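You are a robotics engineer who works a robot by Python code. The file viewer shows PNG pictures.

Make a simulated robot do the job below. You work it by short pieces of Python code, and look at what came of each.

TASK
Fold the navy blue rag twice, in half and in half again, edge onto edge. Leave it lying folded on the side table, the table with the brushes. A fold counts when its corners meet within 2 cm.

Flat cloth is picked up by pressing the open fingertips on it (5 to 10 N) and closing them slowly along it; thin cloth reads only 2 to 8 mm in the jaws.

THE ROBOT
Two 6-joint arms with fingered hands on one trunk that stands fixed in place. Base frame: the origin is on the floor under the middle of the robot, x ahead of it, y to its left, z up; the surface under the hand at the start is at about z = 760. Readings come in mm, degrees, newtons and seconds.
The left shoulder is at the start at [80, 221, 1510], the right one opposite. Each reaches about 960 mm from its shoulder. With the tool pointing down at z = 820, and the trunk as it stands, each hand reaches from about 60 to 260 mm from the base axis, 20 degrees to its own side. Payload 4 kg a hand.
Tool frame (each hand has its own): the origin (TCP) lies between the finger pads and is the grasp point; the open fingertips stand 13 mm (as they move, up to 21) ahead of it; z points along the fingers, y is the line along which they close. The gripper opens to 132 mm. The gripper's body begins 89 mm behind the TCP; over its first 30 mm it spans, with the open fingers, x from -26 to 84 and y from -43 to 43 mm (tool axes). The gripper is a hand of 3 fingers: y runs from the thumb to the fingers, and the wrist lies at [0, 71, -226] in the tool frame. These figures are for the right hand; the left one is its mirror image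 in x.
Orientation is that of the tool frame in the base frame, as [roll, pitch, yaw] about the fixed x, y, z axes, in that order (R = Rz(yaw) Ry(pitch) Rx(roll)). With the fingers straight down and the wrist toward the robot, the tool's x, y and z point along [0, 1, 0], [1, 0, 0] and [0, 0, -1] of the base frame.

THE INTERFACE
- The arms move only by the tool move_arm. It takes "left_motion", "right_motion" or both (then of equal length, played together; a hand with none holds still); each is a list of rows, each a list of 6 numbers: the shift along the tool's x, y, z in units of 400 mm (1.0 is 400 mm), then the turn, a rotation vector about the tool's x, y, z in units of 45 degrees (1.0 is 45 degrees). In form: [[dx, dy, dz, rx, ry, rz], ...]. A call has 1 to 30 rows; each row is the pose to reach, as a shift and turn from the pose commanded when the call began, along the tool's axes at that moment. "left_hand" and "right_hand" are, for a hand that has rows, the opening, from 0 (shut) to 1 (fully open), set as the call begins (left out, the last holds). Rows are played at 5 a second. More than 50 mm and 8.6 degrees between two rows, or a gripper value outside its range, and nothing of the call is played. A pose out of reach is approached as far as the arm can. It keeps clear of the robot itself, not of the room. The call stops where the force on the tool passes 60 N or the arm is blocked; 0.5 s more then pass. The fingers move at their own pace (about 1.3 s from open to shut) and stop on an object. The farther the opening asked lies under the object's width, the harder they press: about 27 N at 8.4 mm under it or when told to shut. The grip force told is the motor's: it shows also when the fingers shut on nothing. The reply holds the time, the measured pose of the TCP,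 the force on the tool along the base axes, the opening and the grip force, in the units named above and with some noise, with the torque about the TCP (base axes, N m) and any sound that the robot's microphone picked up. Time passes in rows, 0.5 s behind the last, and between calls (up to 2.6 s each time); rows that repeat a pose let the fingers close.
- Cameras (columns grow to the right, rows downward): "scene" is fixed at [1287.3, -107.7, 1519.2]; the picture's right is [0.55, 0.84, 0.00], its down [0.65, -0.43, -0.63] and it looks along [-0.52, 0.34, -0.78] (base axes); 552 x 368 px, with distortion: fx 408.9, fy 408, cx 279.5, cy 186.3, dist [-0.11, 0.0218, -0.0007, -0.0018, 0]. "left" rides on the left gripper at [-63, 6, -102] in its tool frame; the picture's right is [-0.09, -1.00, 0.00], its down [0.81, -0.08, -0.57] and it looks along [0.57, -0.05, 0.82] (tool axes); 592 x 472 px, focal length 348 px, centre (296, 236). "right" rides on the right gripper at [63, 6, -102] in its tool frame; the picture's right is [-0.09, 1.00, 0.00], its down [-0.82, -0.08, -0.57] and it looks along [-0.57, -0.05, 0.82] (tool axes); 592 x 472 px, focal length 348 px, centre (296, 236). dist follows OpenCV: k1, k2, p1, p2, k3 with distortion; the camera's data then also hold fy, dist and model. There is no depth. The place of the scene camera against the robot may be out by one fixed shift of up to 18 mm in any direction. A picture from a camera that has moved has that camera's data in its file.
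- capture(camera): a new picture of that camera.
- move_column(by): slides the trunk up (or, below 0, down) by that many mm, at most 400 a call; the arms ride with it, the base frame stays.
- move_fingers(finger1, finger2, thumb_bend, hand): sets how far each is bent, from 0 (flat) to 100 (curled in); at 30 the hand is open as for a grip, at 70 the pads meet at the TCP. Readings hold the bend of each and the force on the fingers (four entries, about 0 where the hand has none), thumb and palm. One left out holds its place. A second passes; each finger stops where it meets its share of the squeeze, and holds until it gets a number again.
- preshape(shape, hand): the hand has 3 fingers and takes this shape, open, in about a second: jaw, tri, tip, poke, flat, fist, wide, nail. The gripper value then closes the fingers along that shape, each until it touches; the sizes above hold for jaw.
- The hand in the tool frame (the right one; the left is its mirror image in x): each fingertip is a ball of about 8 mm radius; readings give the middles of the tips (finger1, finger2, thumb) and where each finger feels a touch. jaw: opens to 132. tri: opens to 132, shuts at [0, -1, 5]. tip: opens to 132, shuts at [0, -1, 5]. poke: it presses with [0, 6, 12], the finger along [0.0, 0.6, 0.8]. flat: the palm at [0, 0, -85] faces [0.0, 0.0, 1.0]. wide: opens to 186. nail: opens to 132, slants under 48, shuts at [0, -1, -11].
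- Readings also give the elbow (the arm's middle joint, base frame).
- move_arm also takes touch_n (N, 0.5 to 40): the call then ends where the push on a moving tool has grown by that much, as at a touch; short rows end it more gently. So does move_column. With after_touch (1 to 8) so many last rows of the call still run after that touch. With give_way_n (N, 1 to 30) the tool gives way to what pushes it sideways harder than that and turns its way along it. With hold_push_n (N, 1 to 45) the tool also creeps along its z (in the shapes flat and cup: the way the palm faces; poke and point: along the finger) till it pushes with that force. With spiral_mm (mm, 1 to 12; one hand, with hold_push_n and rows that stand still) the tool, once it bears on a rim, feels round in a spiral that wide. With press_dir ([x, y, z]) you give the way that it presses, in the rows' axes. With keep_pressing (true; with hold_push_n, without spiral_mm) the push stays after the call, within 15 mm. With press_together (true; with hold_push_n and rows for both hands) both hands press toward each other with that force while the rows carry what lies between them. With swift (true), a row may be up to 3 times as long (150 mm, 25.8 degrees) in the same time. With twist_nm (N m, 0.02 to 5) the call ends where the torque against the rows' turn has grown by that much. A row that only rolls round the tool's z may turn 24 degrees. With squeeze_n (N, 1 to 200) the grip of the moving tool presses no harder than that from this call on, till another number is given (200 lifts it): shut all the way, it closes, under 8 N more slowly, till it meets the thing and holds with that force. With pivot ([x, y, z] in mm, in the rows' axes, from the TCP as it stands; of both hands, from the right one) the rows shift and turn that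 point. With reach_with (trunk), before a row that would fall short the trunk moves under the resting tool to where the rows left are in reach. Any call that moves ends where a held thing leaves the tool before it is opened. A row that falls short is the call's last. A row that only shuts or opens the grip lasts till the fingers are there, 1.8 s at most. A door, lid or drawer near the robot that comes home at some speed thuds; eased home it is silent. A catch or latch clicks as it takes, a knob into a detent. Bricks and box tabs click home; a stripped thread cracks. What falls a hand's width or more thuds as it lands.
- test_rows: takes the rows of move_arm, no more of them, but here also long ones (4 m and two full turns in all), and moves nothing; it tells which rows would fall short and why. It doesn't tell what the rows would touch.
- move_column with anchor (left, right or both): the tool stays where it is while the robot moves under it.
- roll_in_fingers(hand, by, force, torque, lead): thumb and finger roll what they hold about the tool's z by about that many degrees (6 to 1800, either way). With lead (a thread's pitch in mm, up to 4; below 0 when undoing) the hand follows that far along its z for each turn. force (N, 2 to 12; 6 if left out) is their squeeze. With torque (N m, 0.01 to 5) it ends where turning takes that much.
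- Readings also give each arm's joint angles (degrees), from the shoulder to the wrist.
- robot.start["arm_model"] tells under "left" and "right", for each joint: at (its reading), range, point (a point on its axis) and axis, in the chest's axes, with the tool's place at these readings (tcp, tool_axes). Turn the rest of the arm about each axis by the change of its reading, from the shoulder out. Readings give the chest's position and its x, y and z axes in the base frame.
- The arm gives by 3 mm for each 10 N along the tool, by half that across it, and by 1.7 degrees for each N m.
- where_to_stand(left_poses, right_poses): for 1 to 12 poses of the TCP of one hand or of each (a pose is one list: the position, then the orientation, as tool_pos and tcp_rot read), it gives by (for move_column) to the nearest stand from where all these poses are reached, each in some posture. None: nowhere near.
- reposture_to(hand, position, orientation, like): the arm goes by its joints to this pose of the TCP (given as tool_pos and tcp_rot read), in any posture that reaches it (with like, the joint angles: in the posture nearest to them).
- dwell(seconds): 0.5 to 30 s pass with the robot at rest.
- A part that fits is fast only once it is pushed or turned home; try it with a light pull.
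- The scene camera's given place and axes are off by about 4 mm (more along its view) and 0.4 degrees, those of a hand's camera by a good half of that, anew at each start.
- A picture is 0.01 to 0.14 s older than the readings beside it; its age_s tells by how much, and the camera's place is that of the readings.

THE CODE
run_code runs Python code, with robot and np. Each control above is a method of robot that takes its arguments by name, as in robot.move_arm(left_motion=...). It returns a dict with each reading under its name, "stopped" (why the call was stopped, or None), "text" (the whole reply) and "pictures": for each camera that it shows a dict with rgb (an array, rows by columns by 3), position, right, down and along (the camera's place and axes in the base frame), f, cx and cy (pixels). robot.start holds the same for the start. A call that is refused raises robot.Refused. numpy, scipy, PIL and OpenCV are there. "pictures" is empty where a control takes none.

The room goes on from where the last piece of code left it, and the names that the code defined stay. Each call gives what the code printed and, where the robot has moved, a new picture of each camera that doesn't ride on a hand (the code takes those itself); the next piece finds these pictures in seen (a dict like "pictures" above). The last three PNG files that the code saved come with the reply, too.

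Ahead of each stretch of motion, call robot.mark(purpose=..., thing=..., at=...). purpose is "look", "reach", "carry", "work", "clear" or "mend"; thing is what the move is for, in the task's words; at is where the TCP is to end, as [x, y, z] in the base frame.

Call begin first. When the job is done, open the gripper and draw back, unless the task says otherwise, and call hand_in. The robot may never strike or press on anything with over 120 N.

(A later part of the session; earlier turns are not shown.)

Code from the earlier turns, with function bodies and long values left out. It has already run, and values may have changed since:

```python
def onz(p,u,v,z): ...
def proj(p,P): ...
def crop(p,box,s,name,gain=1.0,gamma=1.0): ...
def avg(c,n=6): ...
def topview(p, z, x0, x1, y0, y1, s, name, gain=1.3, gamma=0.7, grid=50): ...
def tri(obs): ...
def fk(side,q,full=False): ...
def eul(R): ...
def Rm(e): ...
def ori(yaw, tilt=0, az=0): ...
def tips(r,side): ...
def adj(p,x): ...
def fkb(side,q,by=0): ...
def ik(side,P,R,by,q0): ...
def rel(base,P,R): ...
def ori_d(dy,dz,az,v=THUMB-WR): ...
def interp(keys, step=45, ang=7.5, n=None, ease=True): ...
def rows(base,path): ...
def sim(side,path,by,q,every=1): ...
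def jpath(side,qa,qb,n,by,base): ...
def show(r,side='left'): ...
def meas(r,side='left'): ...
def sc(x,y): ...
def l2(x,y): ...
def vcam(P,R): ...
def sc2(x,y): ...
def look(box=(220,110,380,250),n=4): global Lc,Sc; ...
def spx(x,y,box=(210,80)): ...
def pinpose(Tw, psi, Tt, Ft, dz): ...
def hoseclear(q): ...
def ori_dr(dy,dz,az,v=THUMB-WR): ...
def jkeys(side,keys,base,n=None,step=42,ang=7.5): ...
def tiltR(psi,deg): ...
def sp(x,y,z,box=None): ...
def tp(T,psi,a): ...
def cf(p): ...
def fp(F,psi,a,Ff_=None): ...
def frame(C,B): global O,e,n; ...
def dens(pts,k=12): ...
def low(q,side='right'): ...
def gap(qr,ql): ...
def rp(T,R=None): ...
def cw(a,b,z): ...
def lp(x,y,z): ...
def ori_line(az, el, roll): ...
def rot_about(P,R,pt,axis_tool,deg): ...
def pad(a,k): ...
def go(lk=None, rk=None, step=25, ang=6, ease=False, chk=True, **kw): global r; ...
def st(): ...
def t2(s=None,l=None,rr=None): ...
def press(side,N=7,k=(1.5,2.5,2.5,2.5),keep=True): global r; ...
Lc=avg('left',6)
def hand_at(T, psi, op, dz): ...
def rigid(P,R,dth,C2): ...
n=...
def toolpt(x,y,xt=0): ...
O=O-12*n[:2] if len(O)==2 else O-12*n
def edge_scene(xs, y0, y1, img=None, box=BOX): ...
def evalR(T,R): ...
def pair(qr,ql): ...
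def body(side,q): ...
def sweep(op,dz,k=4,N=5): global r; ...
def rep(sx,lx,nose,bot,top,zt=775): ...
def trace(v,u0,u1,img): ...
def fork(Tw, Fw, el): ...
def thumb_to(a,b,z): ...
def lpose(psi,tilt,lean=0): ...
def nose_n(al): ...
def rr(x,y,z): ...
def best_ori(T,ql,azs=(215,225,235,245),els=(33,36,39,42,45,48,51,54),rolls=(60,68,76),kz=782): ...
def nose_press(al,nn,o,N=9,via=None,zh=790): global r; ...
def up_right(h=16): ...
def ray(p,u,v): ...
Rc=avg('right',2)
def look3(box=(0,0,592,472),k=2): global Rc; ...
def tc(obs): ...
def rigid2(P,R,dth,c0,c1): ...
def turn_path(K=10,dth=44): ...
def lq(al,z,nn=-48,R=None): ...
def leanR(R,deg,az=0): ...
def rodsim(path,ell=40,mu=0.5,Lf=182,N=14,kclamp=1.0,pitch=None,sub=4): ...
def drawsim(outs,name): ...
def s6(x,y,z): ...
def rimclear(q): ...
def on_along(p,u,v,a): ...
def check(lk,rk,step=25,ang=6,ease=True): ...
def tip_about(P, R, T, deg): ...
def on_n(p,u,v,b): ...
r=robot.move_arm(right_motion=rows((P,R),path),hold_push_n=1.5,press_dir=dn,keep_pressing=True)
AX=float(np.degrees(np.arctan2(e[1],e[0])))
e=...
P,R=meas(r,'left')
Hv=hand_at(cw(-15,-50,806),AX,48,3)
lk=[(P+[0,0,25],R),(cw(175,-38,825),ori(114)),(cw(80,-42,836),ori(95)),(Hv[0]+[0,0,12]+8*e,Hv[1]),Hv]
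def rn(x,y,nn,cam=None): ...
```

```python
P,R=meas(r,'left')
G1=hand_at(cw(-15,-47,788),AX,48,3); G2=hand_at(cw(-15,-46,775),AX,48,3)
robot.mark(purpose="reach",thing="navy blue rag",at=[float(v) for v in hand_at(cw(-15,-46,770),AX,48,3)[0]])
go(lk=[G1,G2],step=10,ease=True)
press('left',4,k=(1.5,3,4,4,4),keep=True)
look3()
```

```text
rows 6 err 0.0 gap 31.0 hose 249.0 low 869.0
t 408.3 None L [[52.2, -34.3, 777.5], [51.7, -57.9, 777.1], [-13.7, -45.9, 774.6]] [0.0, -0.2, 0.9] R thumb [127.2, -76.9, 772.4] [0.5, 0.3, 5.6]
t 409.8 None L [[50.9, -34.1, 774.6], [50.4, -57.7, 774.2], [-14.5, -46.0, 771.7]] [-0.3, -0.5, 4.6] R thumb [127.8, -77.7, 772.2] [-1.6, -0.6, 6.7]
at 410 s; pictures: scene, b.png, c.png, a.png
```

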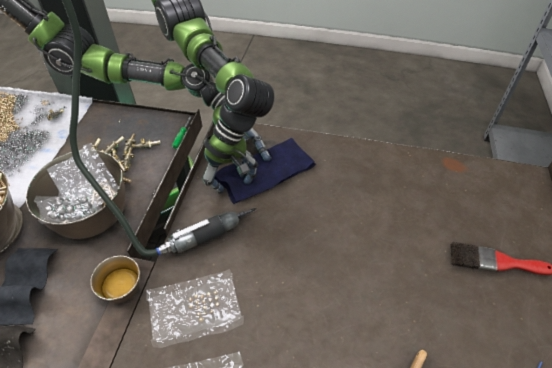

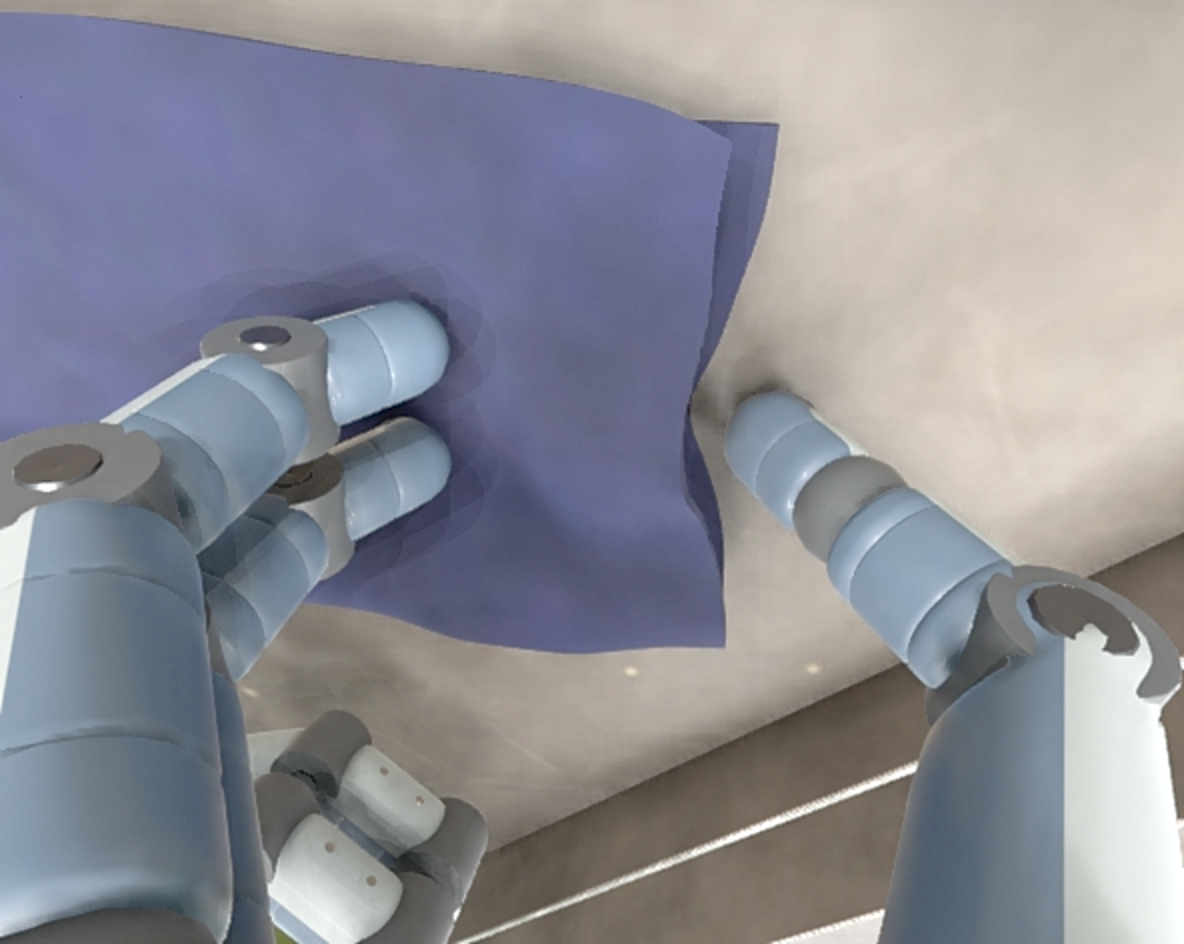

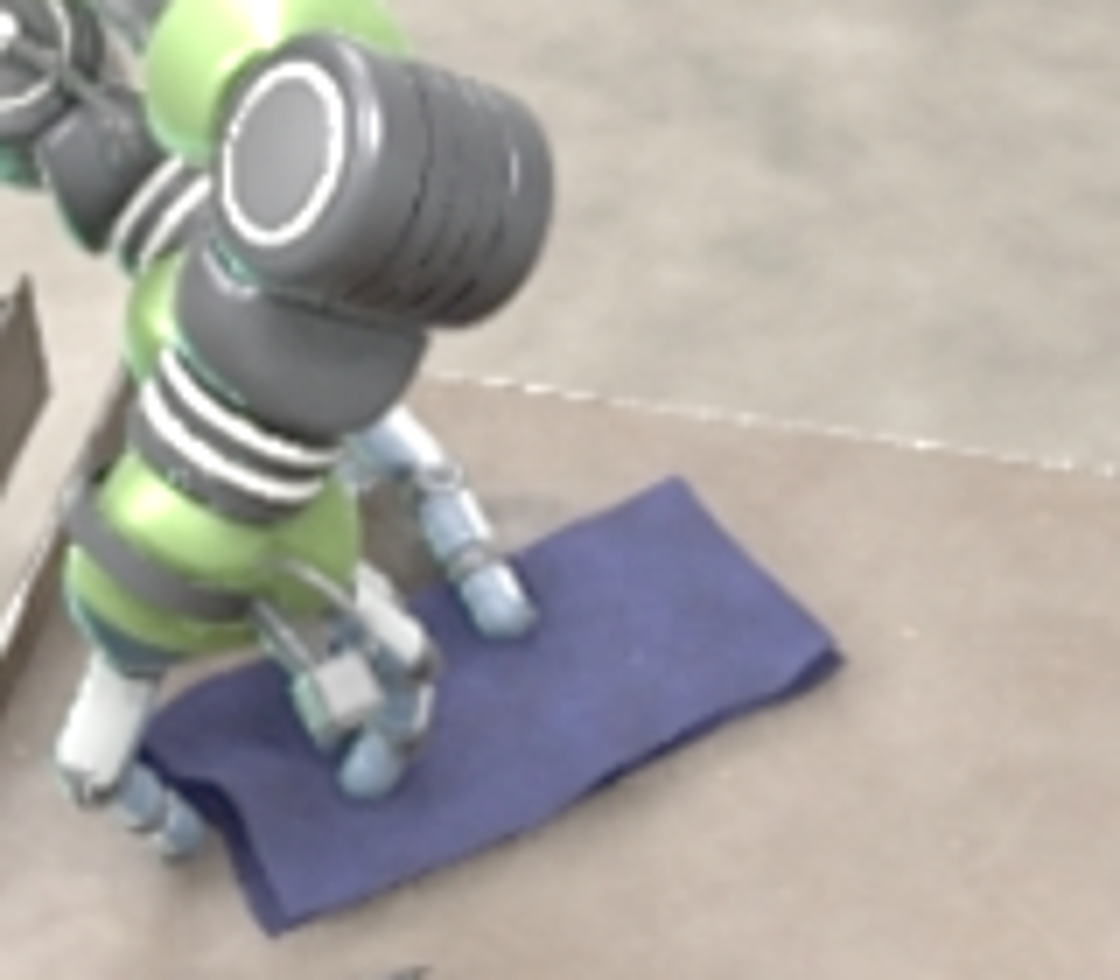

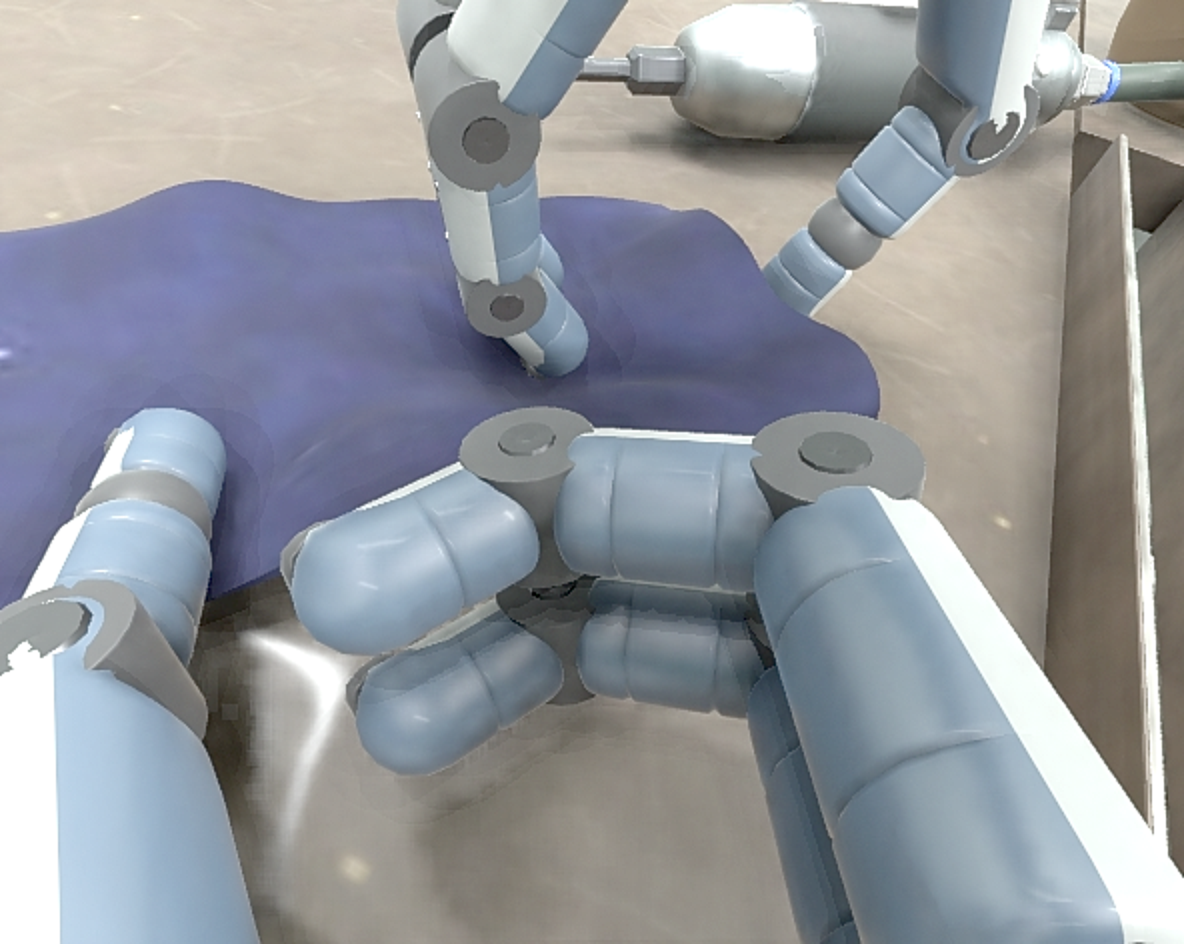

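```python
print('C',t2(s=(272,937),l=(778,124)),'D',t2(s=(283,917),l=(730,146)))
P,R=meas(r,'left')
path=[(P+s*e+[0,0,0.05*s],R) for s in (5,9,13,16,18,19,19,19,19)]
robot.mark(purpose="reach",thing="navy blue rag",at=[float(v) for v in path[-1][0]])
r=robot.move_arm(left_motion=rows((P,R),path),left_hand=0,squeeze_n=7)
st(); print(r['left_grip_width'],r['left_finger_force'])
look3()
```

```text
C ([-3.3, 5.0, 763.5], 0.3) D ([3.1, 1.4, 766.0], 0.1)
t 412.2 None L [[48.9, -33.6, 774.8], [49.4, -57.4, 773.1], [29.1, -46.0, 772.7]] [0.9, 0.0, 4.6] R thumb [126.7, -76.9, 772.6] [-0.9, 0.3, 6.4]
0.0 6.9
at 412 s; pictures: scene, b.png, c.png, a.png
```

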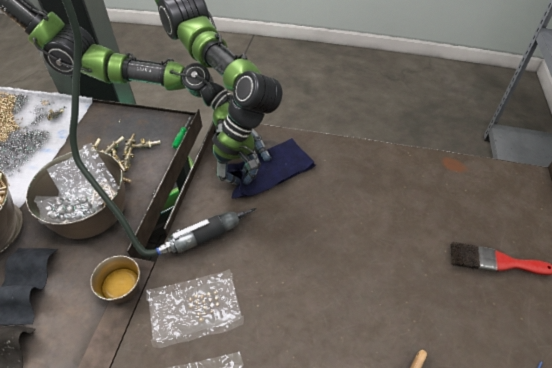

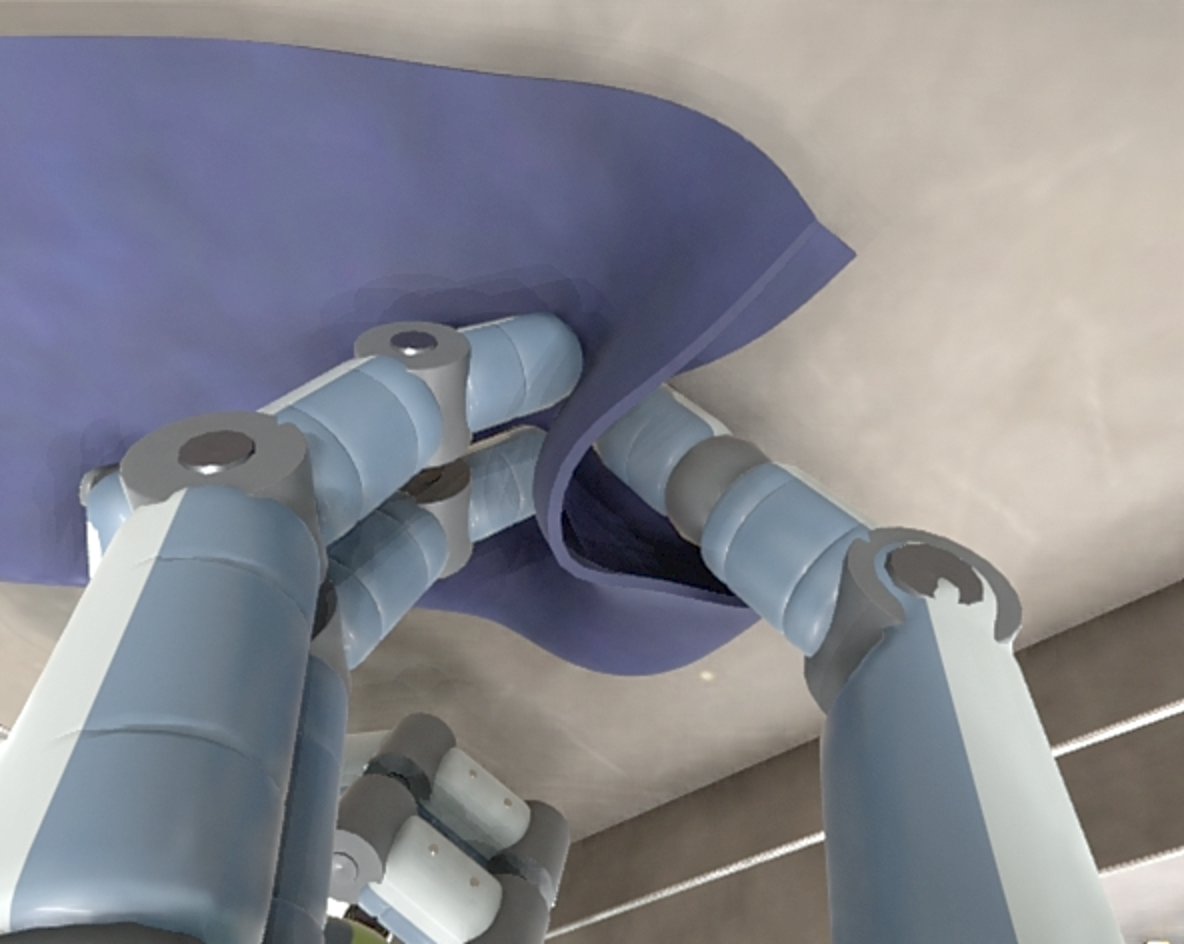

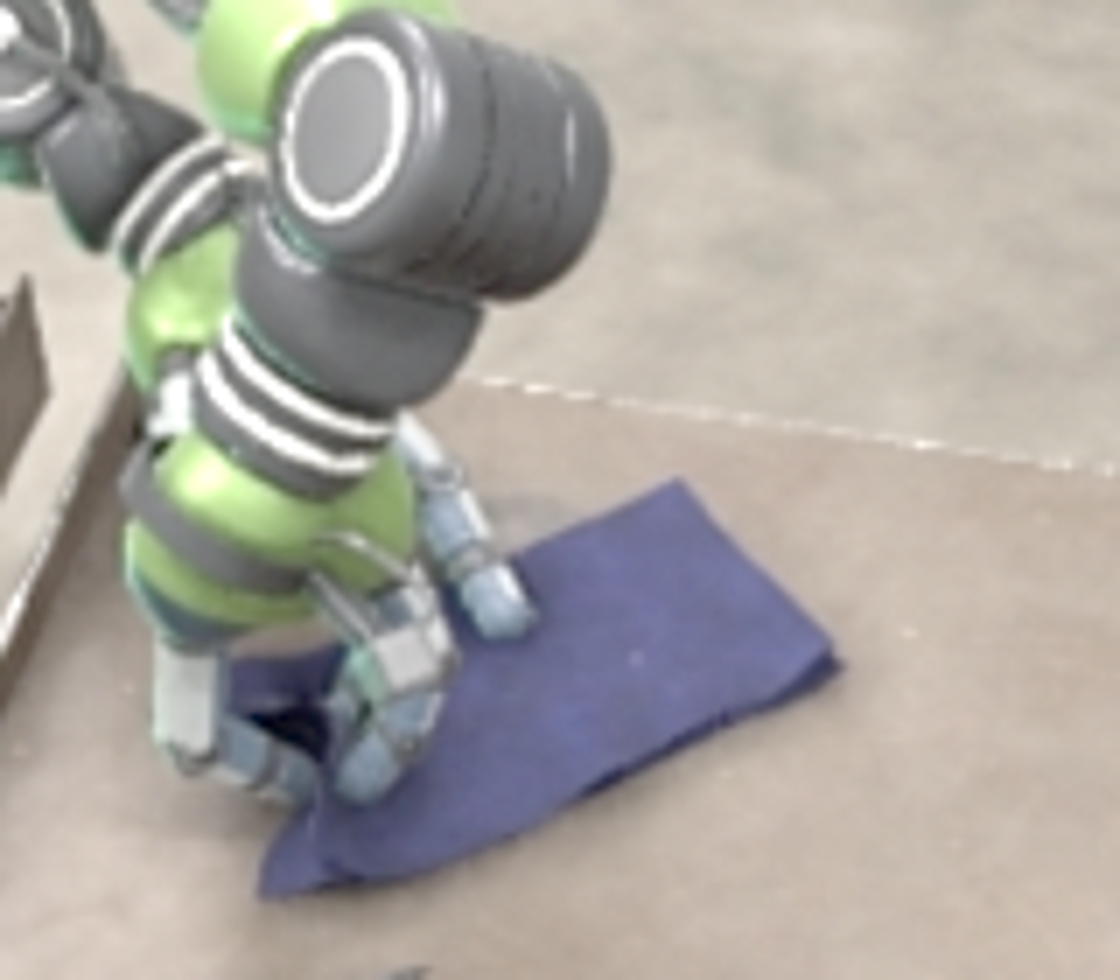

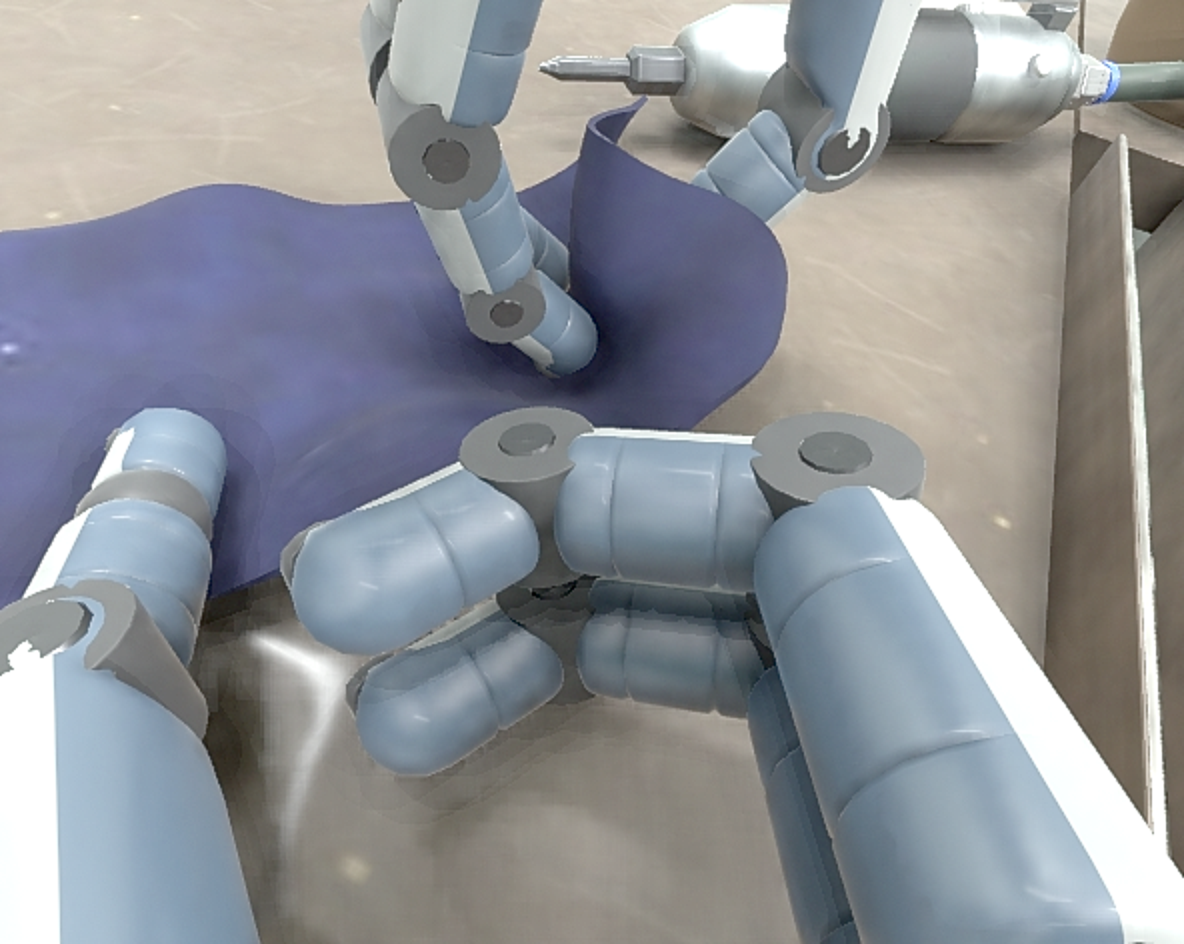

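```python
show(r,'left')
P,R=meas(r,'left'); print(cf(P)); RG=R.copy()
Ra=ori(AX)
lk=[(cw(43,-46,795),R),(cw(66,-47,822),ori(AX)),(cw(100,-48,839),ori(AX-1))]
_=check(lk,None,step=14,ang=5)
```

```text
t 412.2 stopped None
  tool_pos [728.1, 167.8, 778.6]
  tcp_rot [176.5, 0.0, 176.4]
  contact_force [0.9, 0.0, 4.6]
  grip_width 0.0
  finger_force 6.9
  finger forces [0.0, 0.0, 0.1, 0.0, 0.0, 0.2]
  fingertips [[-12.2, 10.0, 4.4], [11.6, 10.4, 6.1], [0.1, -9.9, 5.3]]
  joint angles [0.2, 48.7, 0.0, 44.8, 36.6, -94.9, 89.0]
  elbow [386.7, 219.9, 1027.7]
  tips [[740.9, 177.3, 774.8], [717.2, 179.3, 773.1], [727.4, 158.3, 772.7]] chest [3.0, 0.8, 1244.8]
["left joints allow a turn about the tool's z of: [20.0, -30.0]"]
[ 38.7 -45.8 778.6]
[39.0, -46.0, 783.0] [128.0, -77.0, 772.0] 0.0 0.0 (34, 'thumb') low 871 rim 26 hose 247 kn 783
[42.0, -46.0, 792.0] [128.0, -77.0, 772.0] 0.0 0.0 (34, 'thumb') low 871 rim 26 hose 247 kn 783
[47.0, -46.0, 803.0] [128.0, -77.0, 772.0] 0.0 0.0 (33, 'thumb') low 871 rim 26 hose 247 kn 783
[56.0, -47.0, 813.0] [128.0, -77.0, 772.0] 0.0 0.0 (32, 'thumb') low 871 rim 26 hose 247 kn 783
[65.0, -47.0, 822.0] [128.0, -77.0, 772.0] 0.0 0.0 (31, 'thumb') low 871 rim 26 hose 247 kn 783
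[75.0, -47.0, 828.0] [128.0, -77.0, 772.0] 0.0 0.0 (33, 'thumb') low 871 rim 26 hose 247 kn 783
[86.0, -48.0, 834.0] [128.0, -77.0, 772.0] 0.0 0.0 (35, 'thumb') low 871 rim 26 hose 247 kn 783
[96.0, -48.0, 838.0] [128.0, -77.0, 772.0] 0.0 0.0 (38, 'thumb') low 871 rim 26 hose 247 kn 783
[100.0, -48.0, 839.0] [128.0, -77.0, 772.0] 0.0 0.0 (39, 'thumb') low 871 rim 26 hose 247 kn 783
at 412 s; pictures: none, as the robot has not moved
```

```python
lk=[(cw(43,-46,795),R),(cw(66,-47,822),ori(AX))]
robot.mark(purpose="work",thing="navy blue rag",at=[float(v) for v in cw(66,-47,822)])
go(lk=lk,step=12,ang=5,ease=True,squeeze_n=10)
print(r['left_grip_width'],r['left_finger_force'],r['left_fingertips'])
look3()
```

```text
rows 7 err 0.0 gap 33.0 hose 249.0 low 869.0
t 414.2 None L [[75.0, -34.9, 814.0], [75.6, -58.0, 814.2], [56.3, -46.5, 814.4]] [-0.7, -0.2, 0.2] R thumb [127.0, -76.9, 772.5] [0.2, -0.7, 5.4]
0.0 9.8 [[-11.6, 9.3, 5.5], [11.5, 10.0, 5.4], [0.0, -9.4, 5.2]]
at 414 s; pictures: scene, b.png, c.png, a.png
```

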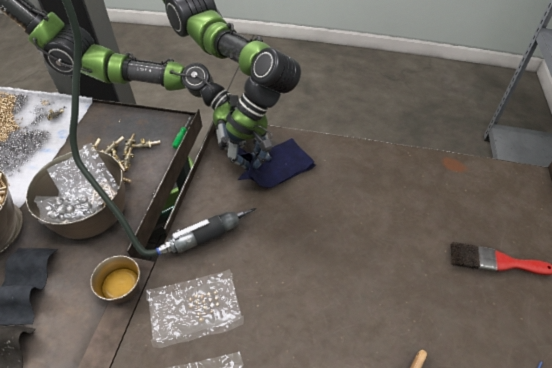

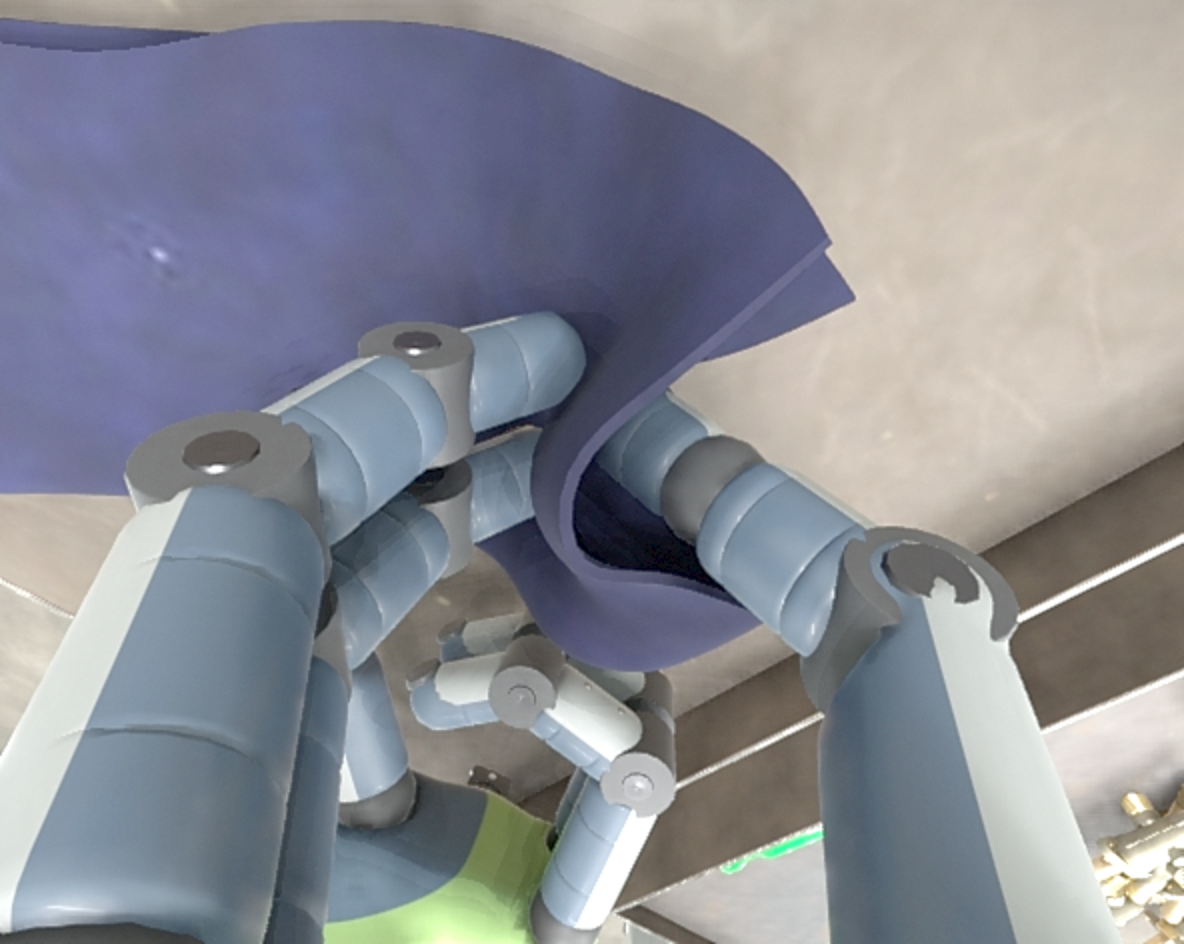

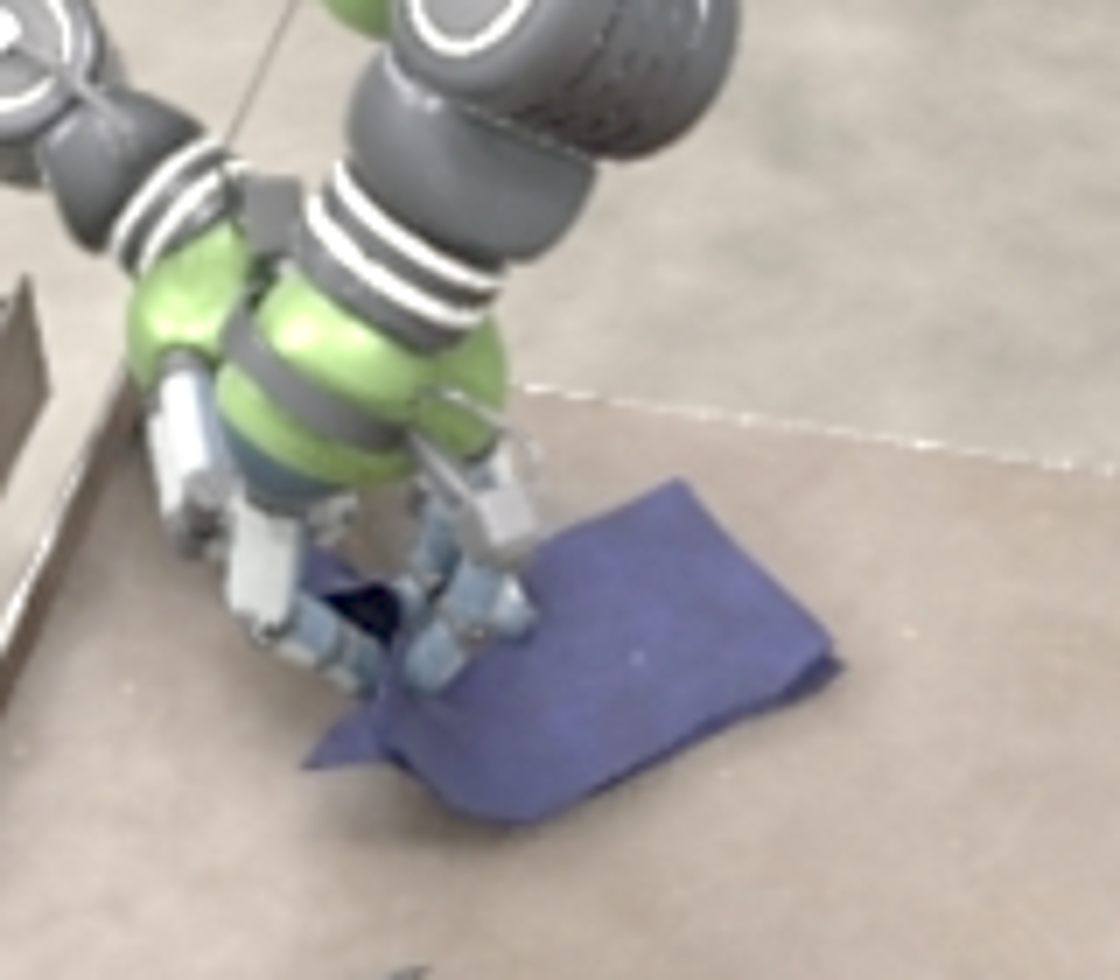

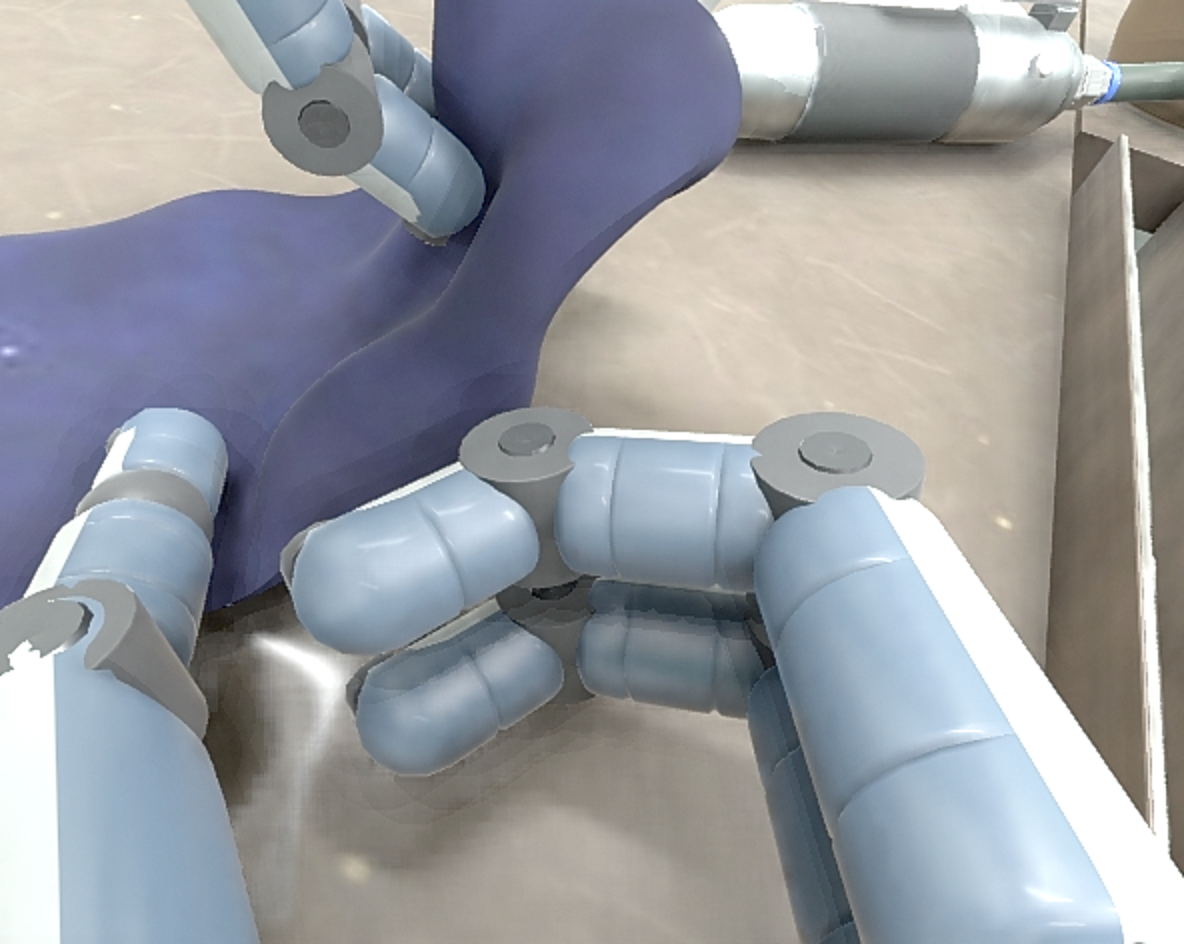

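```python
lk=[(cw(88,-47.5,835),ori(AX-0.5)),(cw(112,-48,841),ori(AX-1)),(cw(134,-49,838),leanR(ori(AX-2),1,10))]
robot.mark(purpose="work",thing="navy blue rag",at=[float(v) for v in lk[-1][0]])
go(lk=lk,step=12,ang=5,ease=True)
print(r['left_grip_width'],r['left_finger_force'],r['left_fingertips'])
look3()
```

```text
rows 9 err 0.0 gap 33.0 hose 249.0 low 869.0
t 416.4 None L [[142.7, -36.3, 833.2], [144.2, -59.4, 832.8], [124.4, -48.6, 833.2]] [-1.1, 0.6, 0.1] R thumb [127.1, -76.9, 772.6] [-0.3, -0.5, 6.4]
0.0 10.1 [[-11.6, 9.3, 5.5], [11.5, 10.0, 5.4], [0.0, -9.4, 5.2]]
at 416 s; pictures: scene, b.png, c.png, a.png
```

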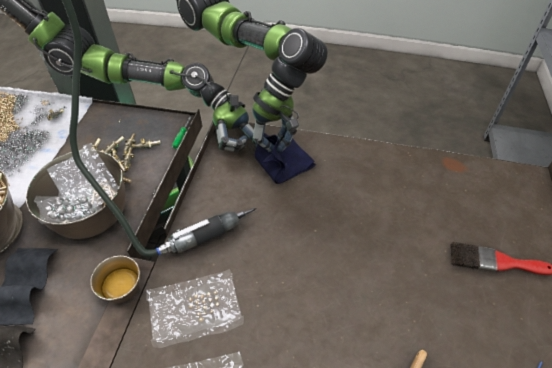

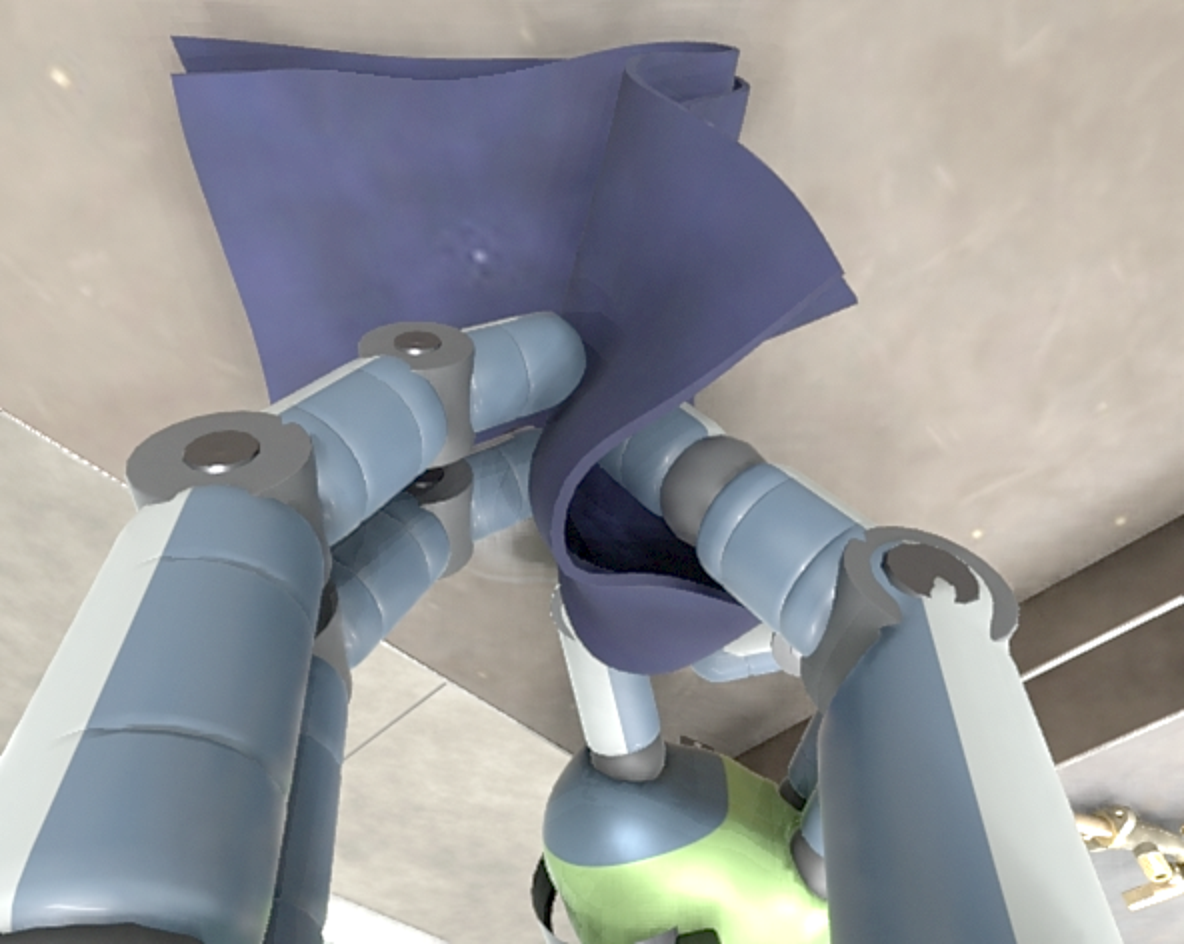

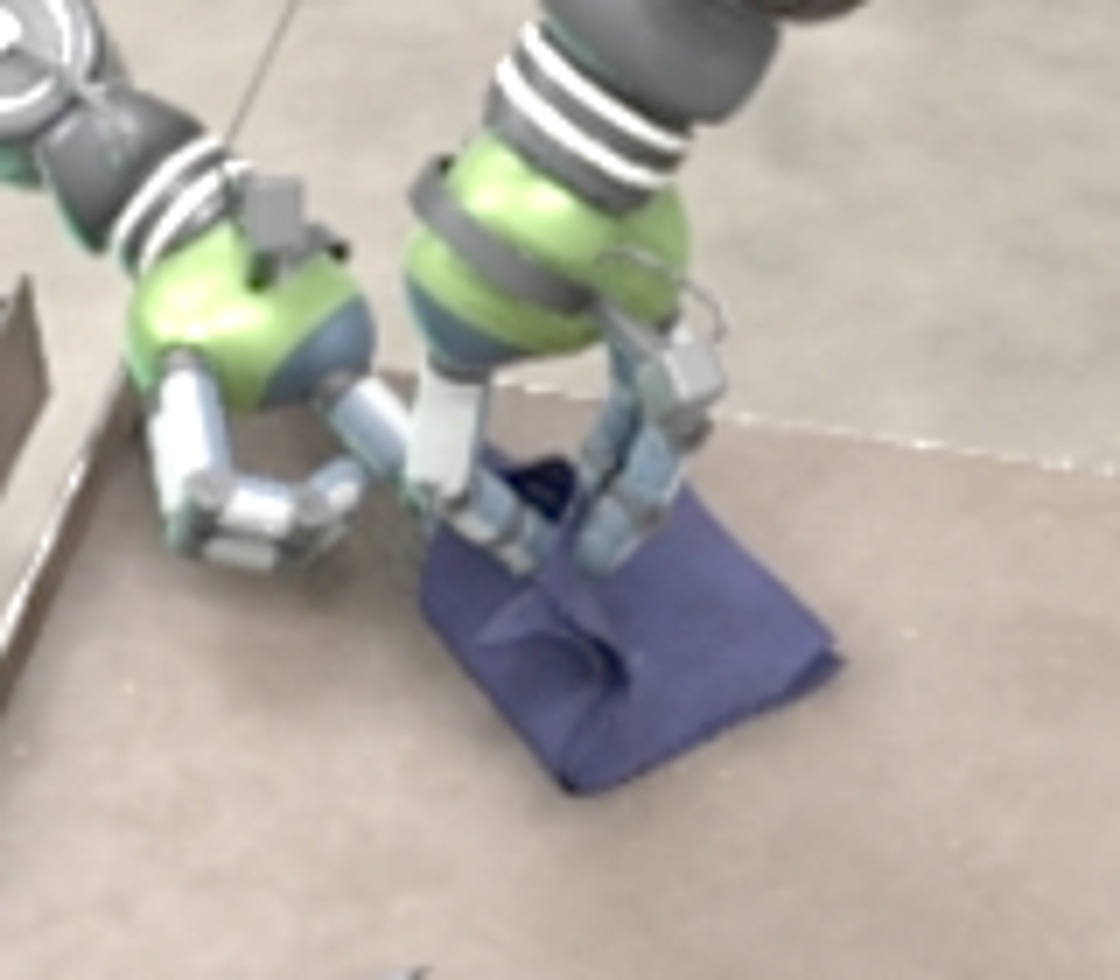

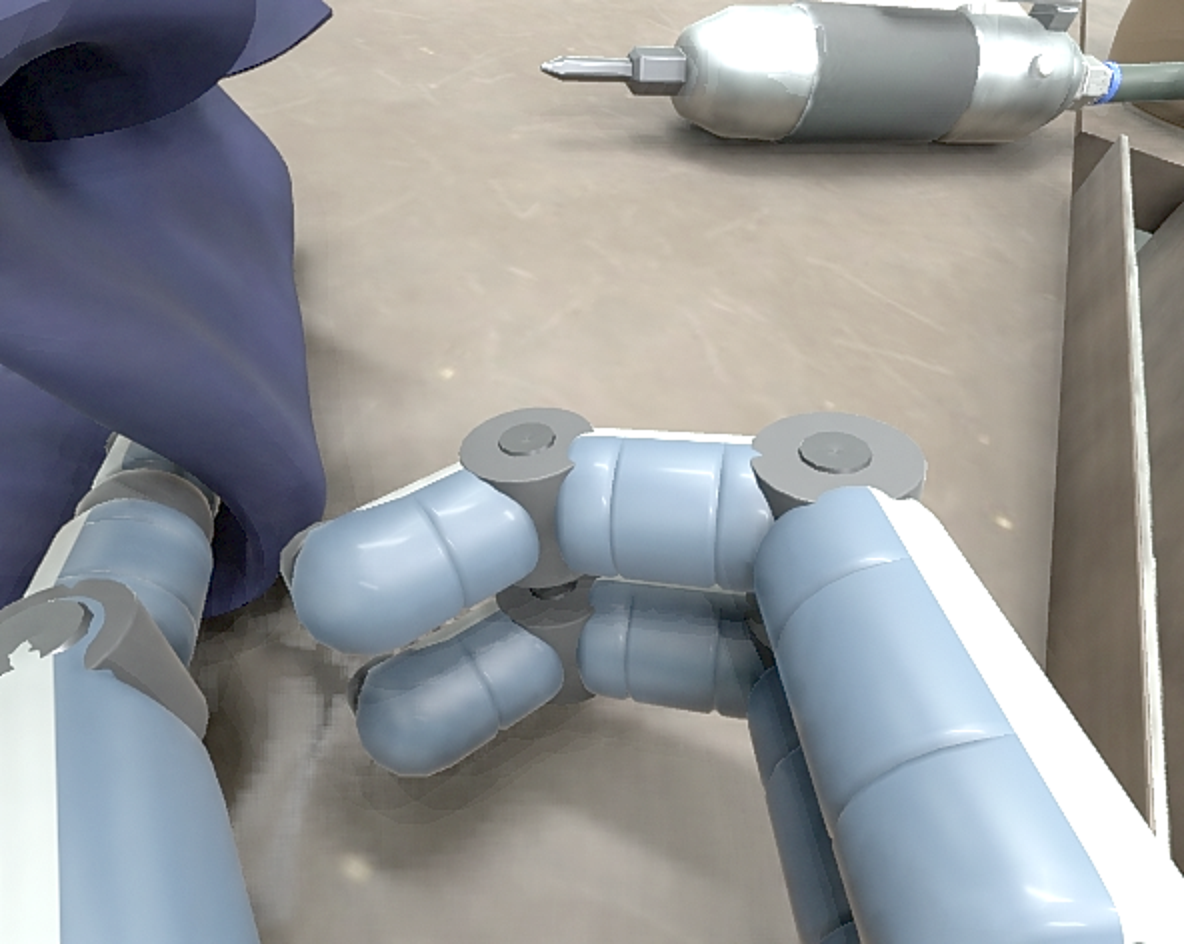

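```python
print('B',t2(s=(847,660),l=(172,37)),'A',t2(s=(835,641),l=(172,75)),'nose in',t2(s=(570,785),l=(738,50)))
lk=[(cw(155,-50,827),leanR(ori(AX-3),2,10)),(cw(172,-50.5,805),leanR(ori(AX-4),3,10))]
robot.mark(purpose="work",thing="navy blue rag",at=[float(v) for v in lk[-1][0]])
go(lk=lk,step=10,ang=5,ease=True)
print(r['left_grip_width'],r['left_finger_force'],r['left_fingertips'])
look3()
```

```text
B ([222.7, 1.9, 773.1], 0.2) A ([221.7, -4.5, 777.6], 0.5) nose in ([107.8, 6.9, 777.7], 0.3)
rows 8 err 0.0 gap 23.0 hose 249.0 low 869.0
t 418.4 None L [[181.7, -38.0, 800.4], [183.3, -61.8, 798.8], [163.2, -51.6, 799.1]] [0.0, -1.4, 0.5] R thumb [127.0, -77.0, 772.1] [-0.5, 1.1, 6.2]
0.0 10.0 [[-12.4, 10.0, 4.8], [11.5, 10.0, 5.4], [0.0, -9.4, 5.2]]
at 418 s; pictures: scene, b.png, c.png, a.png
```

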